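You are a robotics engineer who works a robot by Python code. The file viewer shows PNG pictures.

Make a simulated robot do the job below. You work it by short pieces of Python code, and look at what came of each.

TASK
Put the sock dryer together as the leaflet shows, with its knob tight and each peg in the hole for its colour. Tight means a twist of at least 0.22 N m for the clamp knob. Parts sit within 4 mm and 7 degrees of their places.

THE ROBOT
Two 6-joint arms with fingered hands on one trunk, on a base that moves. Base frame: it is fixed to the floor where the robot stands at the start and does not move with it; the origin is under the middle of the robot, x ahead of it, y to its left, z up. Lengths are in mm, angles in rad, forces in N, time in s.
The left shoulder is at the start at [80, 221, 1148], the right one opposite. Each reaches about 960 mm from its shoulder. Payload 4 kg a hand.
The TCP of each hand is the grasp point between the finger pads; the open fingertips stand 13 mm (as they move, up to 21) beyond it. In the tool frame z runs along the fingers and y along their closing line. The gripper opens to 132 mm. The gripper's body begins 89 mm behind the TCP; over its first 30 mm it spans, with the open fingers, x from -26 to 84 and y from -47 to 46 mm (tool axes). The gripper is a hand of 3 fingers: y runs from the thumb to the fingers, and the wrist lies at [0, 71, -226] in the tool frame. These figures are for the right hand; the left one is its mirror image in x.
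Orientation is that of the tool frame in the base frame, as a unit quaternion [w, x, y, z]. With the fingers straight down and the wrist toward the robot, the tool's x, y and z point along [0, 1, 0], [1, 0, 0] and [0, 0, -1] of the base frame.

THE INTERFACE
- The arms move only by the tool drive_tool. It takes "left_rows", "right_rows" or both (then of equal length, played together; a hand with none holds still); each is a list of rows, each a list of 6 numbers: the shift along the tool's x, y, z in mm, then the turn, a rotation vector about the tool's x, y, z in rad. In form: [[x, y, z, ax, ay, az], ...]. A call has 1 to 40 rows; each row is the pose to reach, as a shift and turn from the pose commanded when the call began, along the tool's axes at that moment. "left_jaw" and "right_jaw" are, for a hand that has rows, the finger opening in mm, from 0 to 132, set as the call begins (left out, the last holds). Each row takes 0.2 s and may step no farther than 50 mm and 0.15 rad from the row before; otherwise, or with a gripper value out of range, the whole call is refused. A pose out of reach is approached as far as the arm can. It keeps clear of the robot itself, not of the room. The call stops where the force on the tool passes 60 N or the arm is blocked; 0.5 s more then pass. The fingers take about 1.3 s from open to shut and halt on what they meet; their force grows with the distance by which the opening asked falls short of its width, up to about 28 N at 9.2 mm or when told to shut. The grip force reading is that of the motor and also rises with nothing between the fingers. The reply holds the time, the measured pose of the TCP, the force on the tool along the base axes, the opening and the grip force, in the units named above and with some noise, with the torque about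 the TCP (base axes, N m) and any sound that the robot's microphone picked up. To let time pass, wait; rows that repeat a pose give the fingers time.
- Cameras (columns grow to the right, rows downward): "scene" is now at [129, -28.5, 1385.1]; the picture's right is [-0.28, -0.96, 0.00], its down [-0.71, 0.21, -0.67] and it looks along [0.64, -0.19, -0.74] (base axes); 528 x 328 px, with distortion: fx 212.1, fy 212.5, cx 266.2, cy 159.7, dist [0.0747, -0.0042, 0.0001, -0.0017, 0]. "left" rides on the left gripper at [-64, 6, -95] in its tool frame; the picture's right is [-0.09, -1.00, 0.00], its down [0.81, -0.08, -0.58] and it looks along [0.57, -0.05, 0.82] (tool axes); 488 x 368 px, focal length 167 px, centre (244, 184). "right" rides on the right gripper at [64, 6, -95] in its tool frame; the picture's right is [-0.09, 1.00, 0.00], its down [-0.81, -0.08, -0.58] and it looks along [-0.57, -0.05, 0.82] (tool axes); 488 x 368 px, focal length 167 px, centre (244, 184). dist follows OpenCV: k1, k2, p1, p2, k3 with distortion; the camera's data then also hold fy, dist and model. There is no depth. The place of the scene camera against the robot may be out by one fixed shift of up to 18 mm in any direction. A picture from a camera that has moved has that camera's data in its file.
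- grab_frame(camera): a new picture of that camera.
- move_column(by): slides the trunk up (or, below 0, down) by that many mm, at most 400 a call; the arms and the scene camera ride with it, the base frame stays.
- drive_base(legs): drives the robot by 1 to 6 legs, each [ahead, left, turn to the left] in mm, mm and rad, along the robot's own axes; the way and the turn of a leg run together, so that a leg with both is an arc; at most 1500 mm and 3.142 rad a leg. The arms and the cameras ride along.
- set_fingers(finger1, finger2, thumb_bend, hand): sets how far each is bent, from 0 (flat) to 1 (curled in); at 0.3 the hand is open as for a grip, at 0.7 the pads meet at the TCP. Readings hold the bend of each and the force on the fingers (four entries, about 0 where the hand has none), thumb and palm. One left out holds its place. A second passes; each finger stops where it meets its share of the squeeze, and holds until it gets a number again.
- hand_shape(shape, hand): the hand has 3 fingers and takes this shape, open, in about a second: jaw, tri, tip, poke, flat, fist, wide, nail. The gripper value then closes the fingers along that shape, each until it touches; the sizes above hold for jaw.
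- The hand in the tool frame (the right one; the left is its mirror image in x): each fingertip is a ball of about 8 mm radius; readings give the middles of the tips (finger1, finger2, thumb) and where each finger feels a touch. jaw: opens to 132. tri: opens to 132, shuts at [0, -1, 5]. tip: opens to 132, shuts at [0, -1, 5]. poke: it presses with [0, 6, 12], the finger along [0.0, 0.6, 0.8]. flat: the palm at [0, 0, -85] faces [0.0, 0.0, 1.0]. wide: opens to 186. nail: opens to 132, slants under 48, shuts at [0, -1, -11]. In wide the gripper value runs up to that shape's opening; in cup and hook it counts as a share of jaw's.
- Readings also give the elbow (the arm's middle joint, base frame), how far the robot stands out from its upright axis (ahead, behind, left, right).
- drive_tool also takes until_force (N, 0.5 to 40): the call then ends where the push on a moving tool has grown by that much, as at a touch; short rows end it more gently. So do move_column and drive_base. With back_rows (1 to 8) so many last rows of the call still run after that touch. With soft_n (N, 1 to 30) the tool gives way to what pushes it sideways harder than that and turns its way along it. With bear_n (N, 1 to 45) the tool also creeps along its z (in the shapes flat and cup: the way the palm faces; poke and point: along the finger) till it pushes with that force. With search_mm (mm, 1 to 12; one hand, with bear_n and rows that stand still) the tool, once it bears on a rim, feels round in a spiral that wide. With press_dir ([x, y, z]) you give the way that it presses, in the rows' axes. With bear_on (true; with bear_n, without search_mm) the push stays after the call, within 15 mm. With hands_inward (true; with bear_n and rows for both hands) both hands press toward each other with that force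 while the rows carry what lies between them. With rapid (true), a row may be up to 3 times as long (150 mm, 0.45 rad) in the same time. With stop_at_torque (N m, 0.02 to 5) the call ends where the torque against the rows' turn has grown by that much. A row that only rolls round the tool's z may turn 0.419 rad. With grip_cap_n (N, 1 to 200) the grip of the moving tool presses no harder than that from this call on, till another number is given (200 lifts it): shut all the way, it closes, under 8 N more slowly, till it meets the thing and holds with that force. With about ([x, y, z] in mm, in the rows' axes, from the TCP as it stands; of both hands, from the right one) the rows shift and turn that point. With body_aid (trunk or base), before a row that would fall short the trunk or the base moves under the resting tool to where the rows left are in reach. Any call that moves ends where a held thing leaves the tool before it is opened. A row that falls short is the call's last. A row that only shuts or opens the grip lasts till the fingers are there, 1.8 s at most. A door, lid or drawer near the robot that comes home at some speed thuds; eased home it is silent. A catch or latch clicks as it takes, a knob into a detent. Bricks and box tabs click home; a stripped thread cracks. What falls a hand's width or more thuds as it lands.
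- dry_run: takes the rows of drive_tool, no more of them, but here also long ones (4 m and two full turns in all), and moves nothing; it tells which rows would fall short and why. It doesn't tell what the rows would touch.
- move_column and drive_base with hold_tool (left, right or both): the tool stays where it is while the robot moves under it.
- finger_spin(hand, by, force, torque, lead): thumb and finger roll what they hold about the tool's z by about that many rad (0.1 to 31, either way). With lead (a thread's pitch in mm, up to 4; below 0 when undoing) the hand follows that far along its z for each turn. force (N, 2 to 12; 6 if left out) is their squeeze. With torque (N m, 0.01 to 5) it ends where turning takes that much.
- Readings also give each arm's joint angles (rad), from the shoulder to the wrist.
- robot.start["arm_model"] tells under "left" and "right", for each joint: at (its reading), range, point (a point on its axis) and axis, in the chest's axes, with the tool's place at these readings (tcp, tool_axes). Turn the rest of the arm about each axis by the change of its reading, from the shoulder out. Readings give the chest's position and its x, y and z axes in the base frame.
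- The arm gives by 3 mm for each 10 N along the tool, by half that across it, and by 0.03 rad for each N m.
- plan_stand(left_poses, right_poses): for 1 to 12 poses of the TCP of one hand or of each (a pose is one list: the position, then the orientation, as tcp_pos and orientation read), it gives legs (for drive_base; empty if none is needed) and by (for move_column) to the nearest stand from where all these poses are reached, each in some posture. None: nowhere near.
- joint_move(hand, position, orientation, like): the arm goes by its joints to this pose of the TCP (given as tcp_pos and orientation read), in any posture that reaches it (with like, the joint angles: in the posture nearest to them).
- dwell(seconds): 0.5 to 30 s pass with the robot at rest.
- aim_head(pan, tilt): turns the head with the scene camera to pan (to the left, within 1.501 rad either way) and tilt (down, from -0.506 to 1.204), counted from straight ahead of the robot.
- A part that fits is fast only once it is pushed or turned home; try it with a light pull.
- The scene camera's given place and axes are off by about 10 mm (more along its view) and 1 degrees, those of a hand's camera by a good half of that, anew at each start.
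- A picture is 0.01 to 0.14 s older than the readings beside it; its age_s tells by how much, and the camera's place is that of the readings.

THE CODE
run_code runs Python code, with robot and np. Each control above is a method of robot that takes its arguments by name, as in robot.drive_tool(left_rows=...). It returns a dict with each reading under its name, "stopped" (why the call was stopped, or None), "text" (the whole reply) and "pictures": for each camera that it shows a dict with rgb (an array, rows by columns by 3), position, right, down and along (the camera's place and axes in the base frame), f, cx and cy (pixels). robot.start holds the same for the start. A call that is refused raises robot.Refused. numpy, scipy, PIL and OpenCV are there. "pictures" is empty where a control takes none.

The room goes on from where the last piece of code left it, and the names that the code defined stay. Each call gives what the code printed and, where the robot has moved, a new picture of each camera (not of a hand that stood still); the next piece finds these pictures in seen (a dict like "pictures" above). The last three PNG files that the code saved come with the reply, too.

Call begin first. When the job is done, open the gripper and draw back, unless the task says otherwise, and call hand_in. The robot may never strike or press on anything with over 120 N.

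Request:
begin()

```text
The code runs in /workdir/runs/start0.
clock: 0.0
left_tcp_pos: [373.8, 220.8, 622.4]
left_orientation: [0.339, 0.621, 0.621, 0.338]
left_wrist_force: [0.2, 0.1, -0.3]
left_ft_torque: [0.0, -0.02, 0.04]
left_opening: 131.8
left_gripper_force: 0.0
left_shape: jaw
left_bend: [0.3, 0.3, 0.3]
left_finger forces: [0.0, 0.0, 0.1, 0.0, 0.0, 0.1]
left_fingertips: [[-12.3, 74.2, 5.1], [12.1, 73.7, 5.1], [0.3, -74.8, 3.6]]
left_joint angles: [0.0, -0.665, 0.0, 2.272, 0.0, -1.304, 0.0]
left_elbow: [-121.6, 223.3, 829.6]
right_tcp_pos: [273.5, -202.5, 1195.6]
right_orientation: [0.0, 0.707, 0.707, -0.001]
right_wrist_force: [0.8, -0.2, -0.1]
right_ft_torque: [0.03, 0.02, 0.03]
right_opening: 131.8
right_gripper_force: 0.0
right_shape: jaw
right_bend: [0.3, 0.3, 0.3]
right_finger forces: [0.0, 0.0, 0.0, 0.0, 0.0, 0.1]
right_fingertips: [[11.9, 73.5, 4.0], [-12.0, 74.2, 5.0], [-0.1, -74.8, 3.7]]
right_joint angles: [-0.07, 1.333, 0.0, 2.244, -0.051, 2.009, 0.033]
right_elbow: [453.3, -196.1, 1097.0]
trunk travel left (down, up): [-400.0, 440.0]
robot x, y, heading: [-0.8, -0.4, -0.001]
stands out: [525.0, 290.0, 293.0, 297.0]
chest position: [1.7, -0.0, 1147.5]
chest axes: [[1.0, 0.0, -0.0015], [0.0, 1.0, -0.0001], [0.0015, 0.0001, 1.0]]
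head pan, tilt: [-0.288, 0.836]
at 0 s; pictures: scene, right, left
```

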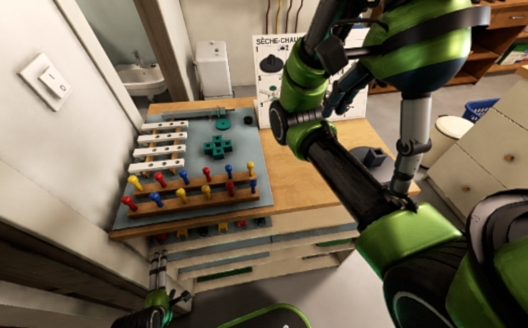

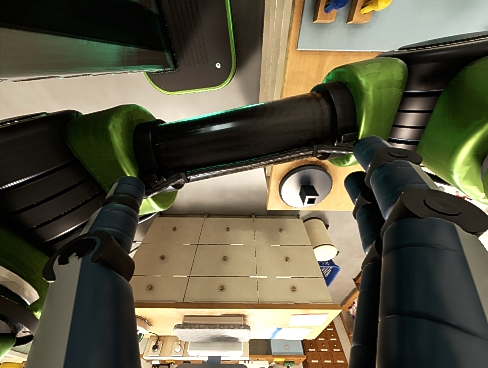

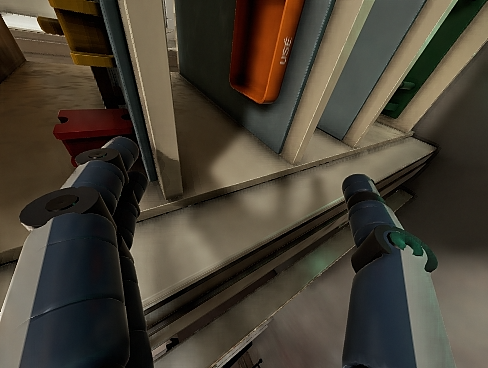

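```python
import numpy as np, cv2, json
from PIL import Image
s=robot.start
for k,v in s.items():
    if k not in('pictures','text'): print(k, v)
for k,p in s['pictures'].items():
    print(k,{a:b for a,b in p.items() if a!='rgb'})
def save(rgb,name,scale=3,box=None):
    im=np.array(rgb)
    if box is not None:
        im=im[box[1]:box[3],box[0]:box[2]]
    im=cv2.resize(im,None,fx=scale,fy=scale,interpolation=cv2.INTER_CUBIC)
    Image.fromarray(im).save(name)
save(s['pictures']['scene']['rgb'],'a.png',3)
```

```text
stopped None
clock 0.0
left_tcp_pos [373.8, 220.8, 622.4]
left_orientation [0.339, 0.621, 0.621, 0.338]
left_wrist_force [0.2, 0.1, -0.3]
left_ft_torque [0.0, -0.02, 0.04]
left_opening 131.8
left_gripper_force 0.0
left_shape jaw
left_bend [0.3, 0.3, 0.3]
left_finger forces [0.0, 0.0, 0.1, 0.0, 0.0, 0.1]
left_fingertips [[-12.3, 74.2, 5.1], [12.1, 73.7, 5.1], [0.3, -74.8, 3.6]]
left_joint angles [0.0, -0.665, 0.0, 2.272, 0.0, -1.304, 0.0]
left_elbow [-121.6, 223.3, 829.6]
right_tcp_pos [273.5, -202.5, 1195.6]
right_orientation [0.0, 0.707, 0.707, -0.001]
right_wrist_force [0.8, -0.2, -0.1]
right_ft_torque [0.03, 0.02, 0.03]
right_opening 131.8
right_gripper_force 0.0
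right_shape jaw
right_bend [0.3, 0.3, 0.3]
right_finger forces [0.0, 0.0, 0.0, 0.0, 0.0, 0.1]
right_fingertips [[11.9, 73.5, 4.0], [-12.0, 74.2, 5.0], [-0.1, -74.8, 3.7]]
right_joint angles [-0.07, 1.333, 0.0, 2.244, -0.051, 2.009, 0.033]
right_elbow [453.3, -196.1, 1097.0]
trunk travel left (down, up) [-400.0, 440.0]
robot x, y, heading [-0.8, -0.4, -0.001]
stands out [525.0, 290.0, 293.0, 297.0]
chest position [1.7, -0.0, 1147.5]
chest axes [[1.0, 0.0, -0.0015], [0.0, 1.0, -0.0001], [0.0015, 0.0001, 1.0]]
head pan, tilt [-0.288, 0.836]
arm_model {'left': {'at': [0.0, -0.66514, 0.0, 2.27207, 0.0, -1.30463, 0.0], 'range': [[-1.8675, 1.8675], [-1.15192, 2.16421], [0.0, 0.0], [0.03491, 2.56563], [-2.86234, 2.86234], [-2.00713, 2.00713], [-3.00197, 3.00197]], 'point': [[78.1, 220.7, 103.9], [78.3, 220.7, 0.3], [9.0, 220.7, -88.4], [-122.8, 220.8, -318.5], [-12.0, 220.8, -352.3], [220.4, 220.8, -343.6], [241.3, 220.8, -410.3]], 'axis': [[-0.0015, -0.0001, 1.0], [0.0, -1.0, -0.0001], [0.0, 0.0, 0.0], [0.0, -1.0, -0.0001], [-0.9993, 0.0, -0.0377], [0.0, -1.0, -0.0001], [-0.2993, -0.0001, 0.9542]], 'slides': [False, False, False, False, False, False, False], 'tcp': [372.4, 220.8, -524.6], 'tool_axes': [[0.0, 1.0, 0.0001], [0.5386, -0.0001, 0.8426], [0.8426, 0.0001, -0.5386]]}, 'right': {'at': [-0.07034, 1.3343, 0.0, 2.2438, -0.04974, 2.00818, 0.03281], 'range': [[-1.8675, 1.8675], [-1.15192, 2.16421], [0.0, 0.0], [0.03491, 2.56563], [-2.86234, 2.86234], [-2.00713, 2.00713], [-3.00197, 3.00197]], 'point': [[78.1, -220.9, 103.8], [78.3, -220.9, 0.2], [187.4, -213.2, -26.0], [450.9, -194.7, -50.2], [438.9, -195.5, 65.0], [340.5, -202.5, 275.6], [295.6, -202.5, 221.9]], 'axis': [[0.0015, 0.0001, -1.0], [0.0703, -0.9975, 0.0], [0.0, 0.0, 0.0], [0.0703, -0.9975, 0.0], [-0.423, -0.0298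, 0.9056], [0.0252, -0.9995, -0.0211], [-0.6413, 0.0, -0.7673]], 'slides': [False, False, False, False, False, False, False], 'tcp': [270.2, -202.4, 49.9], 'tool_axes': [[0.0, 1.0, 0.0001], [1.0, 0.0, 0.0019], [0.0019, 0.0001, -1.0]]}}
scene {'position': array([ 129. ,  -28.5, 1385.1]), 'right': array([-2.839e-01, -9.588e-01,  5.000e-04]), 'down': array([-0.7128,  0.2107, -0.6689]), 'along': array([ 0.6413, -0.1903, -0.7433]), 'f': 212.1, 'cx': 266.2, 'cy': 159.7, 'fy': 212.5, 'dist': array([ 0.0747, -0.0042,  0.0001, -0.0017,  0.    ]), 'model': 'radial', 'age_s': 0.054}
right {'position': array([ 280.6, -139. , 1291.6]), 'right': array([ 0.9956, -0.0939, -0.0018]), 'down': array([-0.0758, -0.8148,  0.5748]), 'along': array([-0.0554, -0.5721, -0.8183]), 'f': 167.2, 'cx': 244.0, 'cy': 184.0, 'age_s': 0.044}
left {'position': array([298.3, 156.6, 677.5]), 'right': array([-0.5385, -0.0929, -0.8375]), 'down': array([-0.5249,  0.8146,  0.2471]), 'along': array([ 0.6592,  0.5726, -0.4873]), 'f': 167.2, 'cx': 244.0, 'cy': 184.0, 'age_s': 0.025}
at 0 s; pictures: a.png
```

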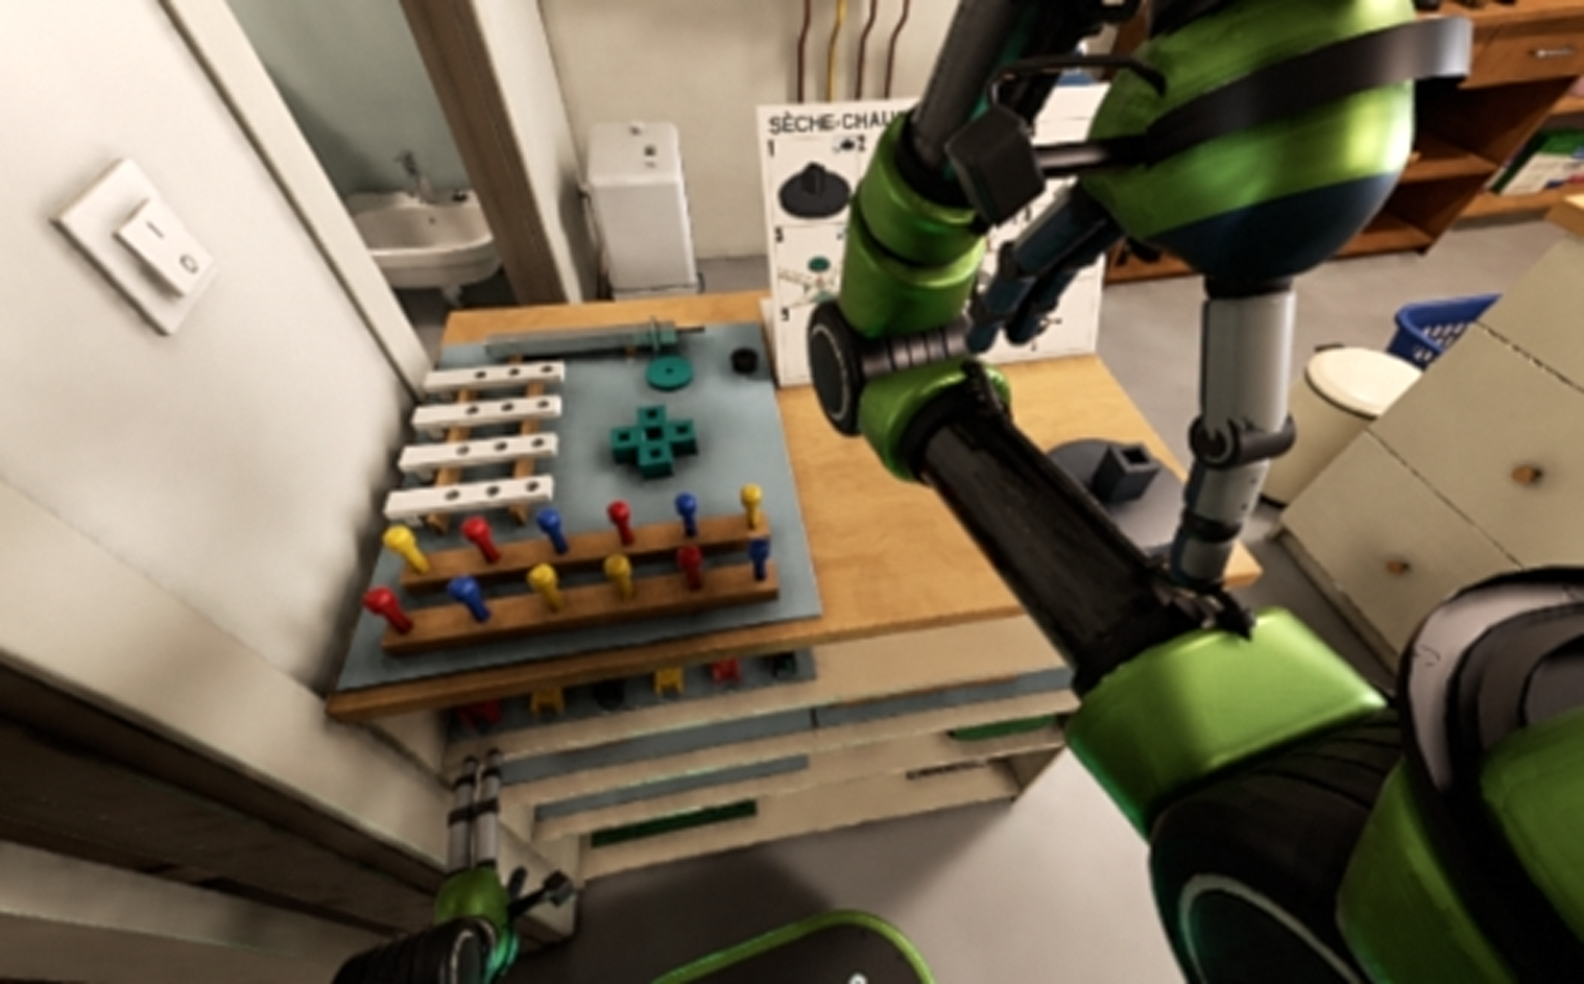

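```python
from scipy.spatial.transform import Rotation as Rot
from scipy.optimize import least_squares
np.set_printoptions(precision=2,suppress=True,linewidth=150)
def q2R(q): return Rot.from_quat([q[1],q[2],q[3],q[0]]).as_matrix()
def R2q(R):
    q=Rot.from_matrix(R).as_quat(); return [float(q[3]),float(q[0]),float(q[1]),float(q[2])]
def camR(p): 
    M=np.array([p['right'],p['down'],p['along']],float).T
    u,_,vt=np.linalg.svd(M); return u@vt
def Kof(p): return np.array([[p['f'],0,p['cx']],[0,p.get('fy',p['f']),p['cy']],[0,0,1.]])
def ray(p,u,v):
    d=np.array(p.get('dist',np.zeros(5)),float)
    xy=cv2.undistortPoints(np.array([[[u,v]]],float),Kof(p),d)[0,0]
    r=camR(p)@np.array([xy[0],xy[1],1]); return np.array(p['position'],float),r/np.linalg.norm(r)
def proj(p,P):
    P=np.atleast_2d(np.array(P,float)); Pc=(P-np.array(p['position']))@camR(p)
    d=np.array(p.get('dist',np.zeros(5)),float)
    return cv2.projectPoints(Pc,np.zeros(3),np.zeros(3),Kof(p),d)[0][:,0]
def onz(p,u,v,z):
    o,r=ray(p,u,v); return o+r*(z-o[2])/r[2]
def tri(obs):
    A=np.zeros((3,3));b=np.zeros(3);rs=[]
    for p,u,v in obs:
        o,r=ray(p,u,v);M=np.eye(3)-np.outer(r,r);A+=M;b+=M@o;rs.append((o,M))
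    X=np.linalg.solve(A,b); return X,[round(float(np.linalg.norm(M@(X-o))),1) for o,M in rs]
P0=s['pictures']
print(tri([(P0['scene'],419.5,190),(P0['right'],267,210)]))
print(tri([(P0['scene'],378,152),(P0['right'],311,191)]))
print(tri([(P0['scene'],273,204),(P0['right'],298,49)]))
save(P0['right']['rgb'],'a.png',3)
save(P0['left']['rgb'],'b.png',2)
```

```text
(array([ 314.36, -479.15,  937.9 ]), [3.6, 3.6])
(array([ 396.54, -373.37, 1015.88]), [9.6, 9.6])
(array([ 373.75, -121.19,  934.83]), [3.1, 3.1])
at 0 s; pictures: a.png, b.png
```

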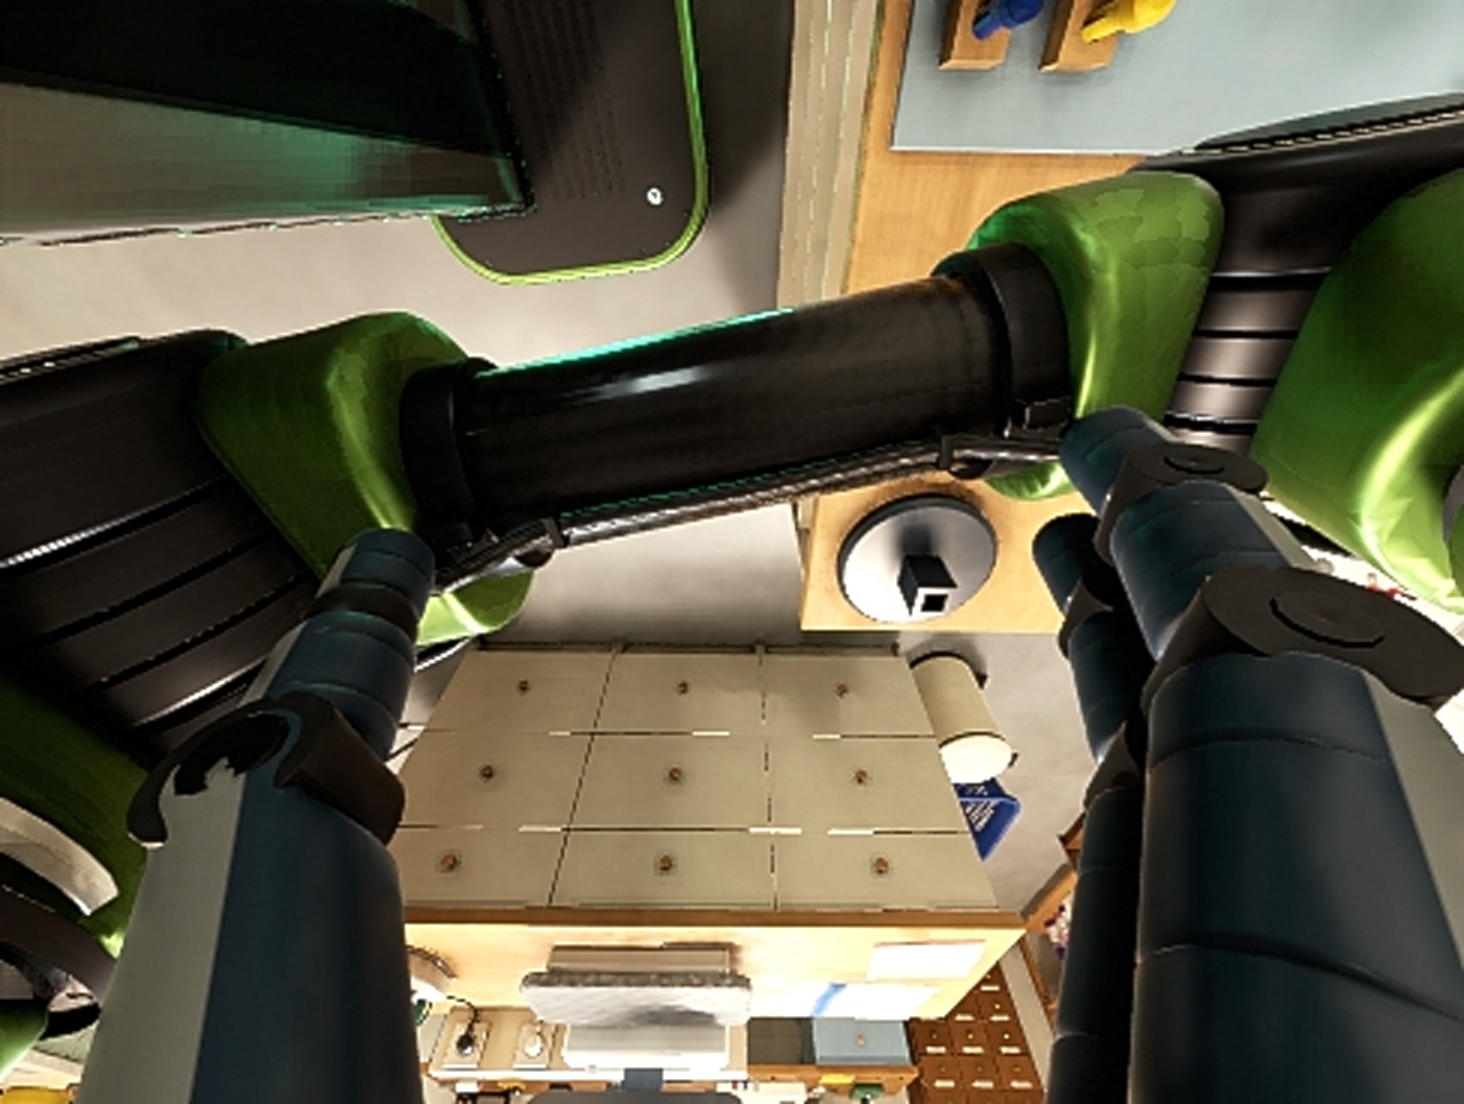

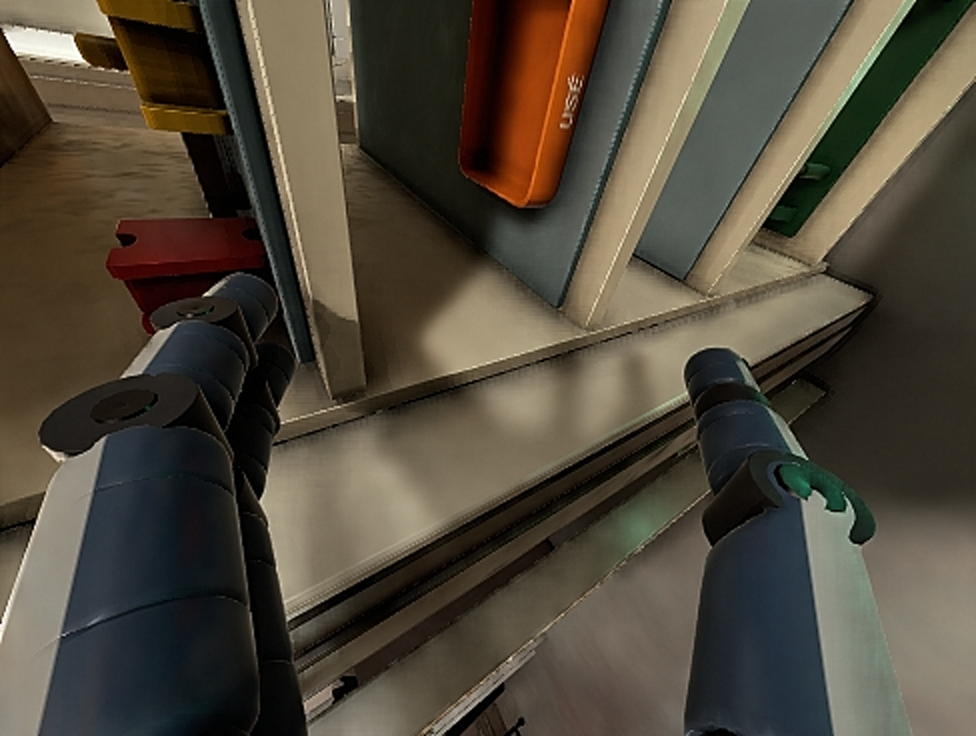

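```python
S=P0['scene']
pts={'tabFL':(330,700),'tabBL':(449,312),'tabFR':(1258,570),'tabBR':(1095,355),'matFR':(820,614),'matBR':(760,323),'matFL':(335,690),'matBL':(442,345),
'rail1L':(385,650),'rail1R':(778,595),'rail2L':(405,590),'rail2R':(770,535),'hub':(655,450),'disc':(670,375),'knob':(744,365),'poleL':(490,350),'poleR':(704,335),
'arm1L':(387,515),'arm1R':(552,498),'arm4L':(425,390),'arm4R':(565,378),'leafL':(780,387),'leafR':(1095,355)}
for k,(u,v) in pts.items(): print(k,onz(S,u/3,v/3,935))
AM=s['arm_model']
def fk(hand,q,chest=None,full=False):
    m=AM[hand]; R=np.eye(3); t=np.zeros(3); pts=[]
    for i in range(7):
        a=np.array(m['axis'][i]); p=np.array(m['point'][i])
        pts.append(R@p+t)
        if np.linalg.norm(a)<.5: continue
        Ri=Rot.from_rotvec(a/np.linalg.norm(a)*(q[i]-m['at'][i])).as_matrix()
        t=R@(p-Ri@p)+t; R=R@Ri
    P=R@np.array(m['tcp'])+t; Rt=R@np.array(m['tool_axes']).T
    pts.append(P); pts=np.array(pts)
    if chest is not None:
        cp,cR=chest; P=cR@P+cp; Rt=cR@Rt; pts=pts@cR.T+cp
    return (P,Rt,pts) if full else (P,Rt)
def chest_of(r): return np.array(r['chest position']),np.array(r['chest axes']).T
for h in('left','right'):
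    P,R,pp=fk(h,s[h+'_joint angles'],chest_of(s),True); print(P,R,q2R(s[h+'_orientation']),pp,sep='\n')
print(s['text'])
```

```text
tabFL [411.04 229.66 935.  ]
tabBL [894.88 182.16 935.  ]
tabFR [ 314.77 -476.52  935.  ]
tabBR [ 602.99 -519.17  935.  ]
matFR [ 374.02 -119.12  935.  ]
matBR [ 774.38 -171.09  935.  ]
matFL [417.94 227.87 935.  ]
matBL [828.21 186.26 935.  ]
rail1L [440.67 199.96 935.  ]
rail1R [400.33 -91.58 935.  ]
rail2L [492.24 192.35 935.  ]
rail2R [ 461.04 -100.78  935.  ]
hub [594.51 -18.75 935.  ]
disc [706.23 -51.12 935.  ]
knob [ 700.81 -133.76  935.  ]
poleL [804.99 135.77 935.  ]
poleR [ 769.12 -101.38  935.  ]
arm1L [579.21 215.06 935.  ]
arm1R [559.03  79.3  935.  ]
arm4L [750.08 198.14 935.  ]
arm4R [732.05  58.91 935.  ]
leafL [ 652.54 -162.61  935.  ]
leafR [ 602.99 -519.17  935.  ]
[373.49 220.75 622.42]
[[ 0.    0.54  0.84]
 [ 1.   -0.    0.  ]
 [ 0.    0.84 -0.54]]
[[ 0.    0.54  0.84]
 [ 1.    0.   -0.  ]
 [-0.    0.84 -0.54]]
[[  79.96  220.71 1251.26]
 [  80.    220.7  1147.66]
 [  10.58  220.69 1059.05]
 [-121.53  220.77  829.13]
 [ -10.78  220.76  795.18]
 [ 221.63  220.77  803.54]
 [ 242.48  220.76  736.83]
 [ 373.49  220.75  622.42]]
[ 272.2  -202.27 1196.67]
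[[ 0.  1.  0.]
 [ 1. -0.  0.]
 [ 0.  0. -1.]]
[[-0.  1. -0.]
 [ 1. -0. -0.]
 [-0. -0. -1.]]
[[  79.96 -220.89 1251.2 ]
 [  80.   -220.9  1147.6 ]
 [ 189.03 -213.24 1121.1 ]
 [ 452.47 -194.84 1096.16]
 [ 440.77 -195.61 1211.39]
 [ 342.91 -202.54 1422.25]
 [ 297.91 -202.45 1368.63]
 [ 272.2  -202.27 1196.67]]
clock: 0.0
left_tcp_pos: [373.8, 220.8, 622.4]
left_orientation: [0.339, 0.621, 0.621, 0.338]
left_wrist_force: [0.2, 0.1, -0.3]
left_ft_torque: [0.0, -0.02, 0.04]
left_opening: 131.8
left_gripper_force: 0.0
left_shape: jaw
left_bend: [0.3, 0.3, 0.3]
left_finger forces: [0.0, 0.0, 0.1, 0.0, 0.0, 0.1]
left_fingertips: [[-12.3, 74.2, 5.1], [12.1, 73.7, 5.1], [0.3, -74.8, 3.6]]
left_joint angles: [0.0, -0.665, 0.0, 2.272, 0.0, -1.304, 0.0]
left_elbow: [-121.6, 223.3, 829.6]
right_tcp_pos: [273.5, -202.5, 1195.6]
right_orientation: [0.0, 0.707, 0.707, -0.001]
right_wrist_force: [0.8, -0.2, -0.1]
right_ft_torque: [0.03, 0.02, 0.03]
right_opening: 131.8
right_gripper_force: 0.0
right_shape: jaw
right_bend: [0.3, 0.3, 0.3]
right_finger forces: [0.0, 0.0, 0.0, 0.0, 0.0, 0.1]
right_fingertips: [[11.9, 73.5, 4.0], [-12.0, 74.2, 5.0], [-0.1, -74.8, 3.7]]
right_joint angles: [-0.07, 1.333, 0.0, 2.244, -0.051, 2.009, 0.033]
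right_elbow: [453.3, -196.1, 1097.0]
trunk travel left (down, up): [-400.0, 440.0]
robot x, y, heading: [-0.8, -0.4, -0.001]
stands out: [525.0, 290.0, 293.0, 297.0]
chest position: [1.7, -0.0, 1147.5]
chest axes: [[1.0, 0.0, -0.0015], [0.0, 1.0, -0.0001], [0.0015, 0.0001, 1.0]]
head pan, tilt: [-0.288, 0.836]
at 0 s; pictures: none, as the robot has not moved
```

```python
ims=[]
for pan,tilt in[(0.7,0.9),(1.45,0.8),(-1.45,0.8),(0.0,0.3)]:
    r=robot.aim_head(pan=pan,tilt=tilt)
    p=robot.grab_frame(camera='scene')
    if not ims: print(p.keys())
    ims.append(p['pictures']['scene'])
look=ims
save(np.vstack([np.hstack([ims[0]['rgb'],ims[1]['rgb']]),np.hstack([ims[2]['rgb'],ims[3]['rgb']])]),'a.png',1.6)
```

```text
dict_keys(['stopped', 'text', 'taken', 'pictures'])
at 8 s; pictures: scene, a.png
```

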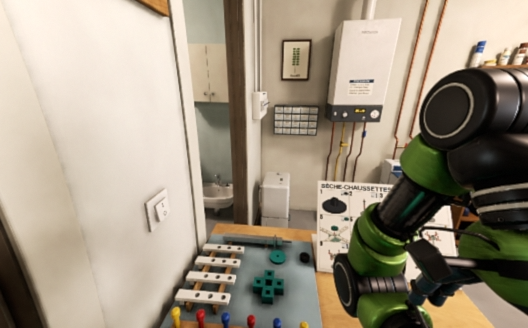

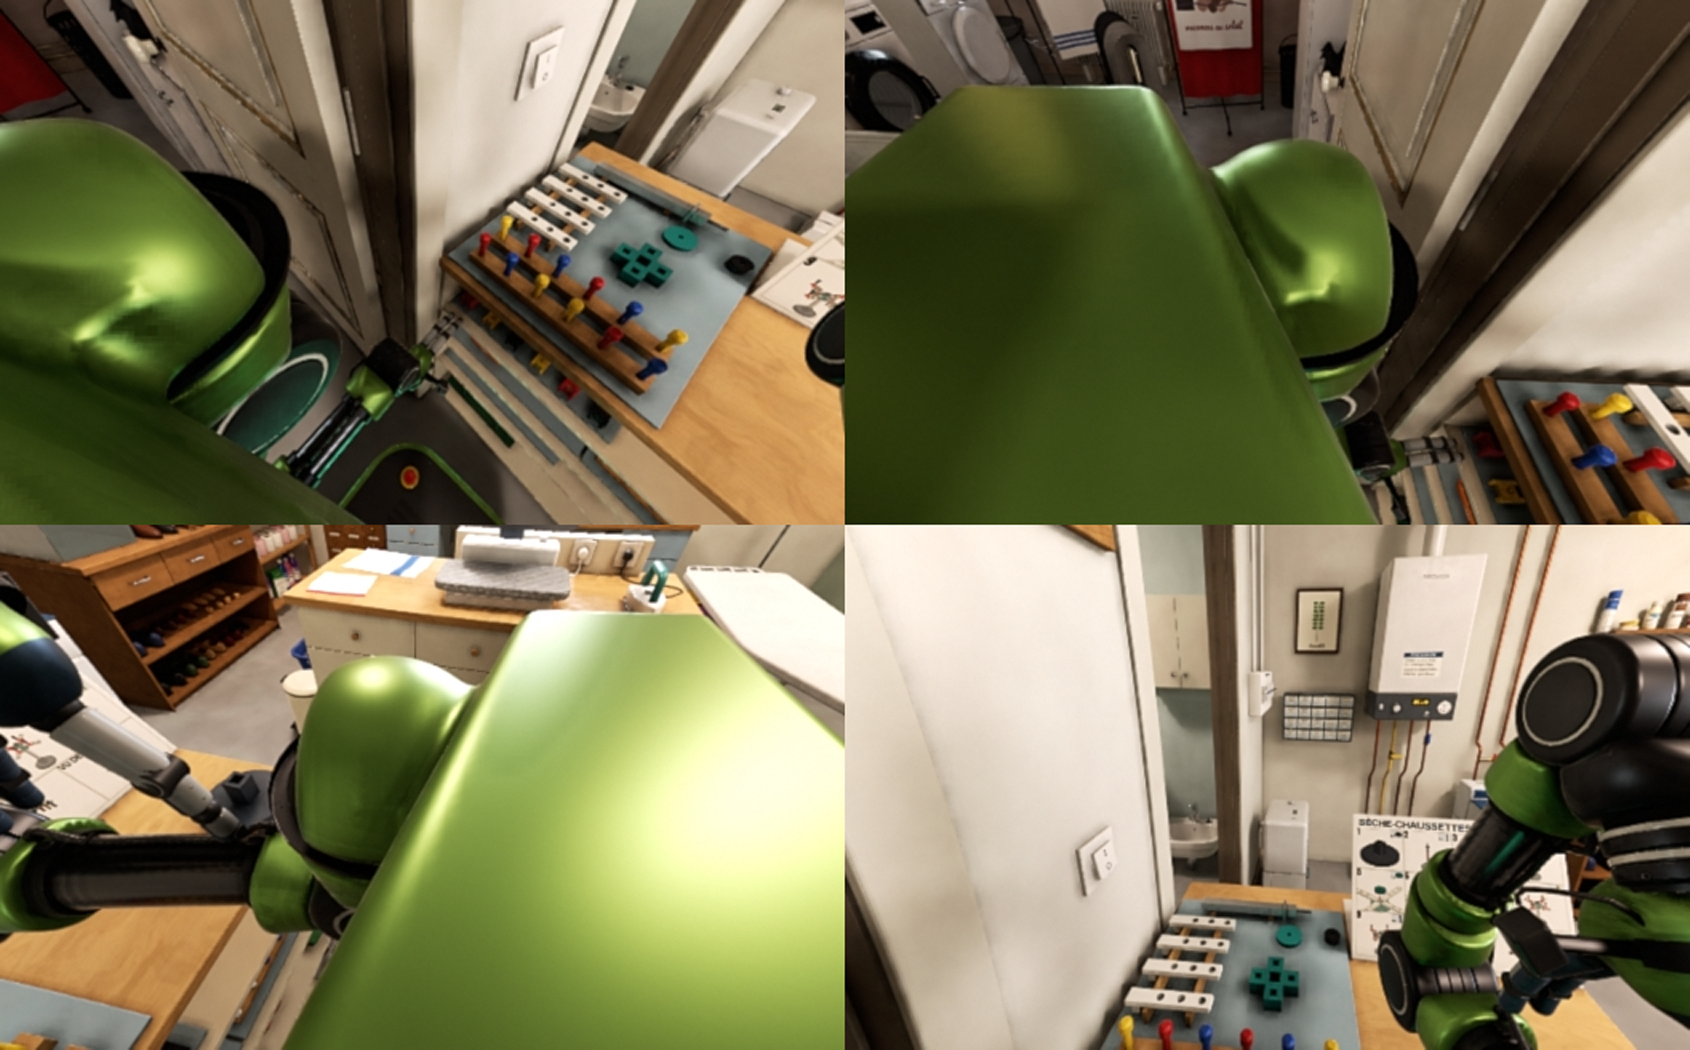

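```python
ST=dict(s)
def upd(r):
    for k,v in r.items():
        if k not in('pictures','text'): ST[k]=v
    return r
def pose(h): return np.array(ST[h+'_tcp_pos'],float),q2R(ST[h+'_orientation'])
def rows_to(h,P,R=None,step=30,astep=0.1,start=None,nmin=1):
    P0_,R0=pose(h) if start is None else start
    if R is None: R=R0
    d=R0.T@(np.array(P,float)-P0_); w=Rot.from_matrix(R0.T@R).as_rotvec()
    n=int(max(nmin,np.ceil(np.linalg.norm(d)/step),np.ceil(np.linalg.norm(w)/astep)))
    return [[float(x) for x in np.r_[d,w]*(i+1)/n] for i in range(n)]
def brief(r,h=None):
    for hh in ([h] if h else ['left','right']):
        if hh+'_tcp_pos' in r:
            print(hh,'t',r.get('clock'),'pos',r[hh+'_tcp_pos'],'q',r[hh+'_orientation'],'F',r[hh+'_wrist_force'],'T',r[hh+'_ft_torque'],'open',r[hh+'_opening'],'gf',r[hh+'_gripper_force'],'J',r[hh+'_joint angles'])
    if r.get('stopped'): print('STOPPED:',r['stopped'])
P,R=pose('left')
rows=rows_to('left',P+[-110,0,0])
print(robot.dry_run(left_rows=rows)['text'])
r=upd(robot.drive_tool(left_rows=rows)); print(r['text'])
```

```text
every row is in reach
left fingertips at the last pose, as now bent (base frame): [[308.0, 209.0, 682.0], [308.0, 233.0, 682.0], [226.0, 221.0, 557.0]]
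clock: 9.3
left_tcp_pos: [265.1, 221.6, 622.0]
left_orientation: [0.339, 0.621, 0.621, 0.338]
left_wrist_force: [0.2, -0.1, -0.3]
left_ft_torque: [0.0, 0.02, -0.01]
left_opening: 131.8
left_gripper_force: 0.0
left_shape: jaw
left_bend: [0.3, 0.3, 0.3]
left_finger forces: [0.0, 0.1, 0.0, 0.0, 0.0, 0.1]
left_fingertips: [[-12.3, 74.2, 5.1], [12.1, 73.7, 5.1], [0.3, -74.8, 3.6]]
left_joint angles: [0.023, -0.995, 0.0, 2.356, 0.007, -1.059, -0.024]
left_elbow: [-213.4, 212.4, 910.6]
right_tcp_pos: [272.7, -202.3, 1197.3]
right_orientation: [0.0, 0.707, 0.707, -0.001]
right_wrist_force: [-0.6, 0.0, -0.4]
right_ft_torque: [0.01, 0.01, -0.01]
right_opening: 131.8
right_gripper_force: 0.1
right_shape: jaw
right_bend: [0.3, 0.3, 0.3]
right_finger forces: [0.1, 0.0, 0.0, 0.0, 0.0, 0.0]
right_fingertips: [[11.9, 73.5, 4.0], [-12.0, 74.2, 5.0], [-0.1, -74.8, 3.7]]
right_joint angles: [-0.07, 1.333, 0.0, 2.243, -0.049, 2.009, 0.033]
right_elbow: [450.8, -191.6, 1097.5]
left joints allow a turn about the tool's z of: [1.222, 0.0]
trunk travel left (down, up): [-400.0, 440.0]
robot x, y, heading: [-0.8, -0.4, -0.001]
stands out: [524.0, 290.0, 294.0, 297.0]
chest position: [-0.5, 0.0, 1147.6]
chest axes: [[1.0, -0.0001, -0.0007], [0.0001, 1.0, 0.0], [0.0007, 0.0, 1.0]]
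head pan, tilt: [0.0, 0.3]
at 9 s; pictures: scene, left
```

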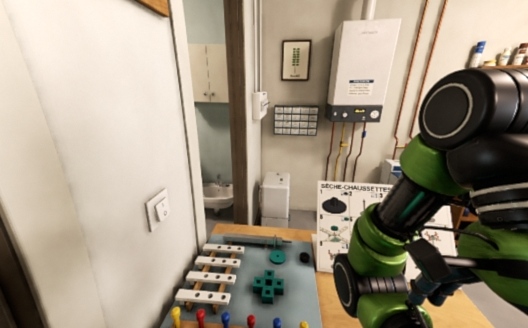

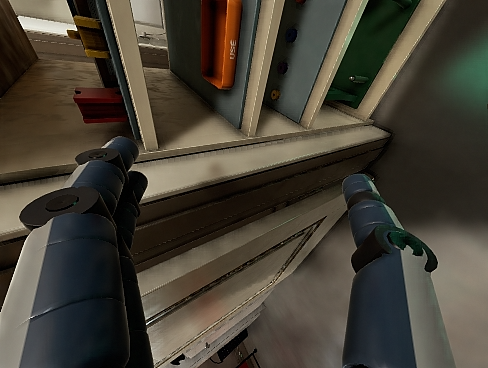

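```python
import time
r=upd(robot.move_column(by=300,until_force=15)); brief(r)
r=upd(robot.aim_head(pan=-0.3,tilt=0.9))
```

```text
left t 28.5 pos [265.5, 220.7, 921.8] q [0.339, 0.621, 0.621, 0.338] F [-0.3, -0.1, 0.5] T [0.03, 0.03, 0.01] open 131.8 gf 0.0 J [0.023, -0.998, 0.0, 2.361, 0.009, -1.063, -0.026]
right t 28.5 pos [274.8, -201.5, 1497.2] q [0.0, 0.707, 0.707, -0.001] F [0.0, 0.8, -0.2] T [0.0, 0.04, 0.0] open 131.8 gf 0.1 J [-0.07, 1.339, 0.0, 2.238, -0.051, 2.007, 0.033]
at 30 s; pictures: scene, right, left
```

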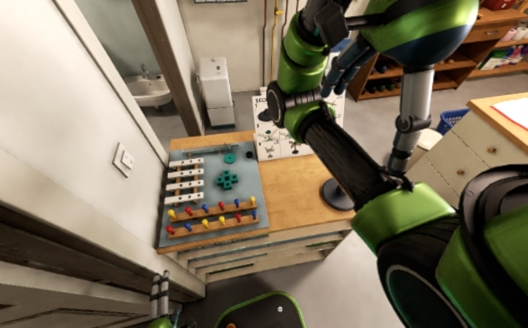

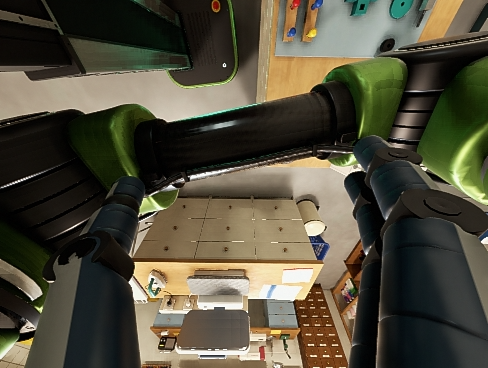

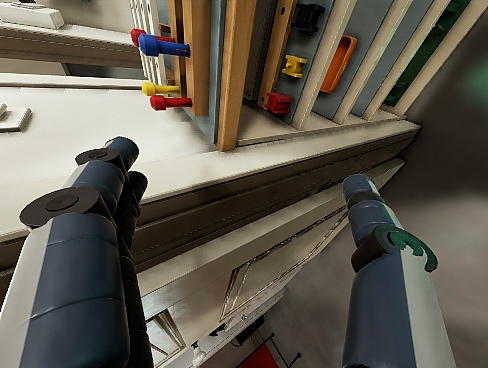

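```python
IDX=[0,1,3,4,5,6]
def _rot(a,t):
    c,s_=np.cos(t),np.sin(t);K=np.array([[0,-a[2],a[1]],[a[2],0,-a[0]],[-a[1],a[0],0]])
    return np.eye(3)+s_*K+(1-c)*K@K
AMn={h:dict(ax=[np.array(a)/max(np.linalg.norm(a),1e-9) for a in AM[h]['axis']],pt=[np.array(p) for p in AM[h]['point']],at=AM[h]['at'],tcp=np.array(AM[h]['tcp']),Rt=Rot.from_matrix(np.array(AM[h]['tool_axes']).T).as_matrix(),rng=np.array(AM[h]['range'])) for h in AM}
def fkj(h,q,chest):
    m=AMn[h];R=chest[1].copy();t=chest[0].copy();ps=[];axs=[]
    for i in IDX:
        p=m['pt'][i];ps.append(R@p+t);axs.append(R@m['ax'][i])
        Ri=_rot(m['ax'][i],q[i]-m['at'][i]);t=R@(p-Ri@p)+t;R=R@Ri
    P=R@m['tcp']+t;Rt=R@m['Rt']
    ps=np.array(ps);axs=np.array(axs)
    J=np.vstack([np.cross(axs,P-ps).T/200,axs.T])
    return P,Rt,J,ps
def ik1(h,P,R,q0,chest=None,it=40):
    chest=chest or chest_of(ST);q=np.array(q0,float);rng=AMn[h]['rng']
    for k in range(it):
        Pc,Rc,J,ps=fkj(h,q,chest)
        e=np.r_[(P-Pc)/200,Rot.from_matrix(R@Rc.T).as_rotvec()]
        if np.linalg.norm(e)<1e-3: return q,True
        dq=np.linalg.solve(J.T@J+1e-4*np.eye(6),J.T@e);n=np.abs(dq).max()
        if n>0.5:dq*=0.5/n
        q[IDX]+=dq;q=np.clip(q,rng[:,0],rng[:,1])
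    return q,False
def margin(h,q):
    rng=AMn[h]['rng'];return float(np.min(np.minimum(q-rng[:,0],rng[:,1]-q)[IDX]))
def ikall(h,P,R,chest=None):
    sols=[];chest=chest or chest_of(ST);P=np.array(P,float)
    for j5 in(-2.2,-0.8,0.8,2.2):
        for j6 in(-1,1):
            for j7 in(-2,0,2):
                q,ok=ik1(h,P,R,[0,0.3,0,1.3,j5,j6,j7],chest,25)
                if ok and not any(np.abs(q-x).max()<0.05 for x in sols): sols.append(q)
    return sols
def Rdown(yaw):  # tool y at angle yaw (deg) from base +x
    a=np.radians(yaw);y=np.array([np.cos(a),np.sin(a),0]);z=np.array([0,0,-1.]);return np.column_stack([np.cross(y,z),y,z])
t0=time.time()
for yaw in range(-180,180,30):
    print(yaw,[ (np.round(q[IDX],2).tolist()) for q in ikall('right',[480,-100,1000],Rdown(yaw))])
print(time.time()-t0)
```

```text
-180 [[-0.35, 0.01, 2.13, -0.22, -1.48, -2.85]]
-150 [[-0.25, 0.01, 2.14, 0.18, -1.47, 2.91]]
-120 [[-0.16, 0.06, 2.08, -2.62, 1.64, -0.72], [-0.16, 0.06, 2.08, 0.52, -1.64, 2.43]]
-90 [[-0.12, 0.14, 1.97, 0.74, -1.91, 2.02], [-0.12, 0.14, 1.97, -2.4, 1.91, -1.12]]
-60 []
-30 []
0 []
30 []
60 []
90 []
120 [[-0.46, 0.15, 1.96, -0.76, -1.94, -1.98], [-0.46, 0.15, 1.96, 2.38, 1.94, 1.16]]
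150 [[-0.43, 0.07, 2.07, -0.56, -1.67, -2.37], [-0.43, 0.07, 2.07, 2.59, 1.67, 0.77]]
4.744603157043457
at 30 s; pictures: none, as the robot has not moved
```

```python
# camera in tool frame (from the start data)
CT={}
for h in('left','right'):
    p=P0[h];Pt=np.array(s[h+'_tcp_pos']);Rt=q2R(s[h+'_orientation'])
    CT[h]=(Rt.T@(p['position']-Pt),Rt.T@camR(p));print(h,CT[h])
def tool_for_cam(h,cpos,target,roll=0,up=(0,0,1)):
    a=np.array(target,float)-cpos;a/=np.linalg.norm(a);rr=np.cross(a,up);rr/=np.linalg.norm(rr);d=np.cross(a,rr)
    Rc=np.column_stack([rr,d,a])@_rot(np.array([0,0,1.]),np.radians(roll))
    R=Rc@CT[h][1].T;return np.array(cpos)-R@CT[h][0],R
for roll in(0,90,-90,180):
    P,R=tool_for_cam('right',np.array([470,-320,1210.]),[665,-345,1060],roll)
    print(roll,P,R[:,2],R[:,1])
    for q in ikall('right',P,R): print('   ',q[IDX],fkj('right',q,chest_of(ST))[3][[2,4]].round(0).tolist())
```

```text
left (array([-64.32,   5.35, -93.23]), array([[-0.09,  0.81,  0.57],
       [-1.  , -0.08, -0.05],
       [ 0.  , -0.58,  0.82]]))
right (array([ 63.36,   6.96, -96.1 ]), array([[-0.09, -0.82, -0.57],
       [ 1.  , -0.08, -0.05],
       [ 0.  , -0.57,  0.82]]))
0 [ 562.77 -330.95 1142.38] [ 0.99 -0.13 -0.04] [-0.12 -0.99  0.09]
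    [ 0.54 -0.21  2.14 -1.84  1.18 -2.75] [[45.0, -200.0, 1072.0], [330.0, -372.0, 1158.0]]
    [ 0.54 -0.21  2.14  1.31 -1.18  0.39] [[45.0, -200.0, 1072.0], [331.0, -372.0, 1158.0]]
90 [ 561.1  -334.61 1140.82] [ 0.57 -0.65 -0.5 ] [-0.65  0.01 -0.76]
    [-0.11 -0.13  2.2  -1.12 -0.72 -2.66] [[69.0, -222.0, 1070.0], [386.0, -187.0, 1199.0]]
    [-0.11 -0.13  2.2   2.02  0.72  0.49] [[69.0, -222.0, 1070.0], [386.0, -187.0, 1199.0]]
-90 [ 560.71 -328.7  1139.33] [ 0.72  0.49 -0.5 ] [0.57 0.   0.82]
180 [ 559.04 -332.36 1137.77] [ 0.3  -0.04 -0.95] [ 0.04  1.   -0.03]
    [ 0.08  0.36  2.09 -0.79 -1.97 -2.  ] [[249.0, -234.0, 1110.0], [494.0, -253.0, 1351.0]]
    [0.08 0.36 2.09 2.35 1.97 1.14] [[249.0, -234.0, 1110.0], [494.0, -253.0, 1351.0]]
at 30 s; pictures: none, as the robot has not moved
```

```python
P,R=tool_for_cam('right',np.array([470,-320,1210.]),[665,-345,1060],0)
Pl,Rl=P,R
Pi=np.array([520,-330,1350.])
sol=ikall('right',Pi,R);print(sol)
q=[x for x in sol if x[5]<0][0]
try:
    r=upd(robot.joint_move(hand='right',position=Pi.tolist(),orientation=R2q(R),like=q.tolist()));brief(r)
except robot.Refused as e: print(e)
```

```text
[]
Traceback (most recent call last):
  File "code9", line 6, in <module>
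    q=[x for x in sol if x[5]<0][0]
      ~~~~~~~~~~~~~~~~~~~~~~~~~~^^^
IndexError: list index out of range
at 30 s; pictures: none, as the robot has not moved
```

```python
for Pi in([560,-330,1250],[600,-330,1350],[620,-330,1380],[560,-400,1300],[500,-450,1250]):
    print(Pi,[(q[IDX].round(2).tolist()) for q in ikall('right',np.array(Pi,float),R)])
print(tri([(P0['scene'],757/3,104/3),(look[3],1354/1.6-528,817/1.6-328)]))
g=robot.grab_frame(camera='scene')['pictures']['scene']
print(tri([(P0['scene'],757/3,104/3),(g,252,96)]))
print(tri([(P0['scene'],780/3,387/3),(g,258.5,161.5)]))
save(g['rgb'],'a.png',4,(130,60,400,280))
```

```text
[560, -330, 1250] [[0.55, -0.08, 2.37, -1.95, 1.3, -2.4], [0.55, -0.08, 2.37, 1.19, -1.3, 0.74]]
[600, -330, 1350] [[0.48, 0.22, 2.39, -2.07, 1.4, -2.08], [0.48, 0.22, 2.39, 1.07, -1.4, 1.07]]
[620, -330, 1380] [[0.45, 0.33, 2.36, -2.11, 1.43, -2.0], [0.45, 0.33, 2.36, 1.03, -1.43, 1.14]]
[560, -400, 1300] [[0.73, 0.12, 2.32, -1.84, 1.47, -2.29], [0.73, 0.12, 2.32, 1.3, -1.47, 0.85]]
[500, -450, 1250] [[0.96, 0.02, 2.26, -1.66, 1.6, -2.48], [0.96, 0.02, 2.26, 1.48, -1.6, 0.66]]
(array([ 925.47, -209.83, 1115.91]), [5.6, 5.6])
(array([ 885.81, -203.97, 1130.93]), [2.0, 2.0])
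(array([ 746.4 , -184.57,  854.8 ]), [2.0, 2.0])
at 30 s; pictures: a.png
```

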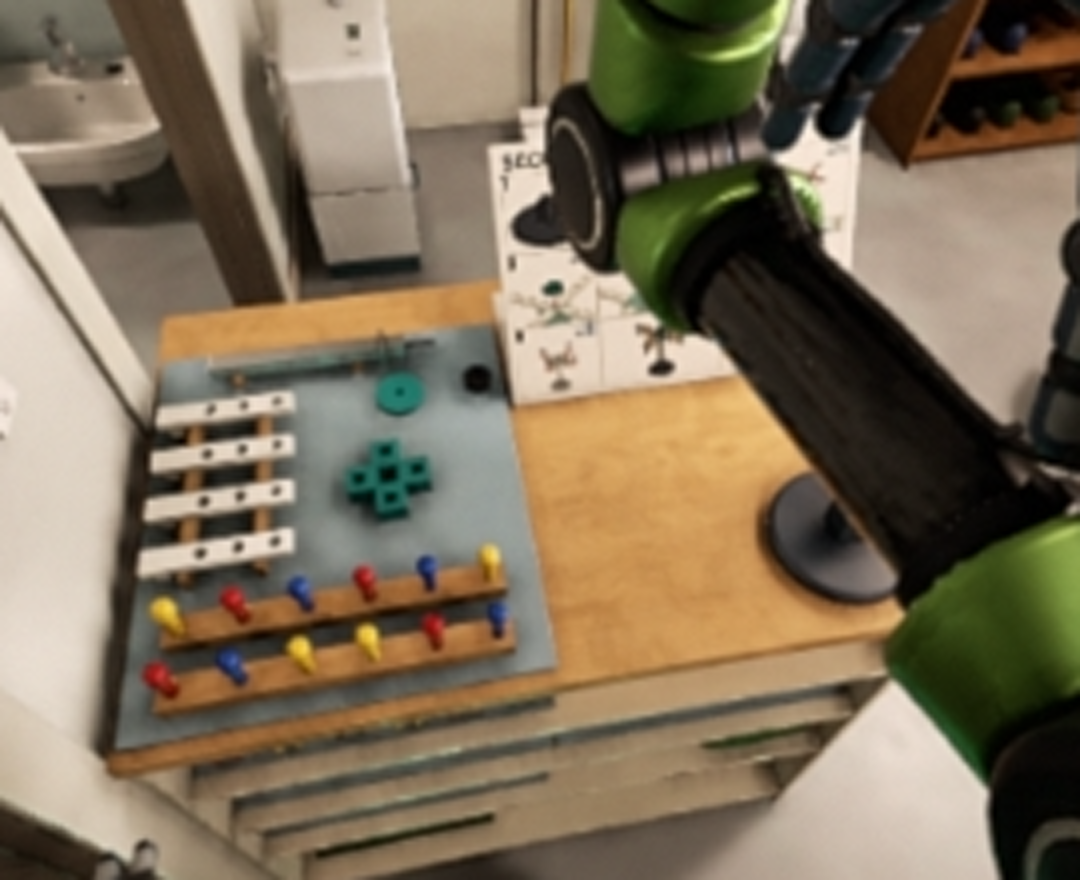

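```python
def G(u,v): return (g,130+u/4,60+v/4)
def S3(u,v): return (S,u/3,v/3)
for k,a,b in[('tabFL',(330,700),(110,762)),('matFR',(820,614),(555,668)),('matBR',(760,323),(497,325)),('tabBL',(449,312),(163,320)),('knob',(744,358),(477,377)),('hub',(653,433),(389,473)),('pegRfar',(751,495),(489,555)),('pegL',(380,600),(157,677)),('disc',(670,371),(400,392))]:
    print(k,tri([S3(*a),G(*b)]))
```

```text
tabFL (array([466.02, 278.74, 848.28]), [0.9, 0.9])
matFR (array([ 424.85, -135.45,  843.32]), [2.3, 2.3])
matBR (array([ 876.94, -195.31,  863.26]), [1.5, 1.5])
tabBL (array([1001.11,  211.39,  872.57]), [0.0, 0.0])
knob (array([ 782.77, -148.18,  881.64]), [1.4, 1.4])
hub (array([676.36, -18.97, 882.5 ]), [0.3, 0.3])
pegRfar (array([526.52, -97.06, 916.82]), [1.3, 1.3])
pegL (array([494.82, 213.04, 926.94]), [0.6, 0.6])
disc (array([796.59, -54.4 , 870.8 ]), [1.2, 1.2])
at 30 s; pictures: none, as the robot has not moved
```

```python
Pi=np.array([600,-330,1350.]);R=Rl
q=[x for x in ikall('right',Pi,R) if x[5]<0][0]
try:
    r=upd(robot.joint_move(hand='right',position=Pi.tolist(),orientation=R2q(R),like=q.tolist()));brief(r)
except robot.Refused as e: print(e)
```

```text
it found no way there; nothing moved
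at 30 s; pictures: scene
```

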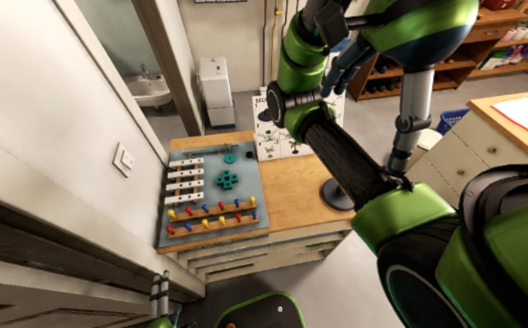

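```python
def jpath(h,qs,step=35,astep=0.11):
    ch=chest_of(ST);q0=np.array(ST[h+'_joint angles'],float);Pa,Ra=fkj(h,q0,ch)[:2]
    out=[];last=(Pa,Ra);qq=[]
    for q1 in qs:
        q1=np.array(q1,float)
        if len(q1)==6: q1=np.insert(q1,2,0)
        for t in np.linspace(0,1,400)[1:]:
            q=q0+(q1-q0)*t;Pc,Rc=fkj(h,q,ch)[:2]
            if np.linalg.norm(Pc-last[0])>step or Rot.from_matrix(last[1].T@Rc).magnitude()>astep or t==1:
                out.append((Pc,Rc));last=(Pc,Rc);qq.append(q)
        q0=q1
    return out,qq
def rows_from(h,path,start=None):
    Pa,Ra=start or pose(h)
    return [[float(x) for x in np.r_[Ra.T@(P-Pa),Rot.from_matrix(Ra.T@R).as_rotvec()]] for P,R in path]
path,qq=jpath('right',[[0.1,0.9,2.2,0,0.6,0]])
for (P,R),q in zip(path,qq): print(P,R[:,2],q[IDX])
print(robot.dry_run(right_rows=rows_from('right',path))['text'])
```

```text
[ 255.36 -204.68 1500.98] [-0.11 -0.   -0.99] [-0.06  1.31  2.24 -0.05  1.92  0.03]
[ 239.52 -207.04 1506.15] [-0.23 -0.   -0.97] [-0.05  1.29  2.23 -0.04  1.84  0.03]
[ 225.   -209.15 1513.72] [-0.33 -0.   -0.94] [-0.04  1.26  2.23 -0.04  1.75  0.03]
[ 212.09 -211.05 1523.48] [-0.44 -0.   -0.9 ] [-0.03  1.23  2.23 -0.04  1.67  0.03]
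[ 201.04 -212.75 1535.23] [-0.54  0.   -0.84] [-0.02  1.21  2.23 -0.04  1.58  0.02]
[ 192.08 -214.32 1548.72] [-0.63  0.01 -0.78] [-0.01  1.18  2.22 -0.03  1.5   0.02]
[ 185.43 -215.8  1563.68] [-0.71  0.01 -0.7 ] [ 0.    1.15  2.22 -0.03  1.41  0.02]
[ 181.23 -217.25 1579.83] [-0.79  0.02 -0.62] [ 0.01  1.13  2.22 -0.03  1.33  0.02]
[ 179.64 -218.74 1596.85] [-0.85  0.03 -0.52] [ 0.02  1.1   2.22 -0.02  1.25  0.02]
[ 180.74 -220.32 1614.42] [-0.91  0.04 -0.42] [ 0.03  1.07  2.22 -0.02  1.16  0.01]
[ 184.58 -222.08 1632.22] [-0.95  0.05 -0.32] [ 0.04  1.05  2.21 -0.02  1.08  0.01]
[ 191.19 -224.09 1649.9 ] [-0.98  0.06 -0.21] [ 0.05  1.02  2.21 -0.01  0.99  0.01]
[ 200.54 -226.4  1667.12] [-0.99  0.07 -0.1 ] [ 0.06  1.    2.21 -0.01  0.91  0.01]
[ 212.57 -229.09 1683.56] [-1.    0.08  0.02] [ 0.07  0.97  2.21 -0.01  0.82  0.01]
[ 227.18 -232.21 1698.89] [-0.99  0.09  0.13] [ 0.08  0.94  2.2  -0.    0.74  0.  ]
[ 244.23 -235.83 1712.8 ] [-0.97  0.09  0.24] [ 0.09  0.92  2.2  -0.    0.65  0.  ]
[ 256.04 -238.36 1720.63] [-0.95  0.1   0.31] [0.1 0.9 2.2 0.  0.6 0. ]
right hand would fall short: row 2, 3, 4, 5, 6, 7, 8, 9, 10, 11, 12, 13, 14 (row 2: the arm would meet the robot's body; short by 3.0 mm and 0.017 rad; another posture of the arm reaches the last pose; with body_aid the robot looks for a place from which the rows are in reach)
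right fingertips at the last pose, as now bent (base frame): [[227.0, -225.0, 1652.0], [225.0, -249.0, 1652.0], [273.0, -241.0, 1793.0]]
at 30 s; pictures: scene
```

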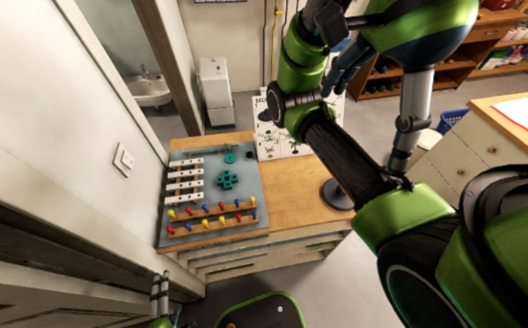

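```python
path,qq=jpath('right',[[0.1,1.0,1.8,0,1.6,0],[0.2,0.6,1.9,0,0.4,0]])
for (P,R),q in list(zip(path,qq))[::3]: print(P,R[:,2],q[IDX])
rows=rows_from('right',path);print(len(rows))
d=robot.dry_run(right_rows=rows)['text'];print(d)
if d.startswith('every'):
    r=upd(robot.drive_tool(right_rows=rows));brief(r,'right')
```

```text
[ 270.23 -205.48 1502.95] [-0.11 -0.   -0.99] [-0.05  1.31  2.2  -0.05  1.97  0.03]
[ 272.07 -215.43 1521.37] [-0.43  0.   -0.9 ] [-0.01  1.21  2.07 -0.03  1.86  0.02]
[ 287.91 -226.66 1543.31] [-0.7   0.03 -0.72] [ 0.04  1.12  1.95 -0.02  1.74  0.01]
[ 319.34 -241.25 1562.72] [-0.89  0.08 -0.45] [ 0.09  1.02  1.83 -0.    1.63  0.  ]
[ 333.81 -250.   1592.63] [-0.98  0.11 -0.16] [0.12 0.94 1.82 0.   1.42 0.  ]
[ 358.91 -259.29 1628.06] [-0.97  0.14  0.18] [0.14 0.85 1.84 0.   1.15 0.  ]
[ 403.87 -272.99 1651.52] [-0.86  0.14  0.49] [0.16 0.76 1.86 0.   0.88 0.  ]
[ 463.1  -291.46 1656.11] [-0.65  0.12  0.75] [0.18 0.67 1.88 0.   0.61 0.  ]
[ 513.52 -308.55 1643.83] [-0.43  0.09  0.9 ] [0.2 0.6 1.9 0.  0.4 0. ]
25
every row is in reach
right fingertips at the last pose, as now bent (base frame): [[446.0, -284.0, 1616.0], [441.0, -308.0, 1616.0], [575.0, -323.0, 1681.0]]
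right t 36.1 pos [510.3, -310.6, 1643.5] q [0.754, -0.176, -0.145, 0.616] F [0.6, -0.4, 0.5] T [0.0, -0.03, 0.0] open 131.8 gf 0.0 J [0.202, 0.599, 0.0, 1.911, 0.007, 0.394, -0.005]
at 36 s; pictures: scene, right
```

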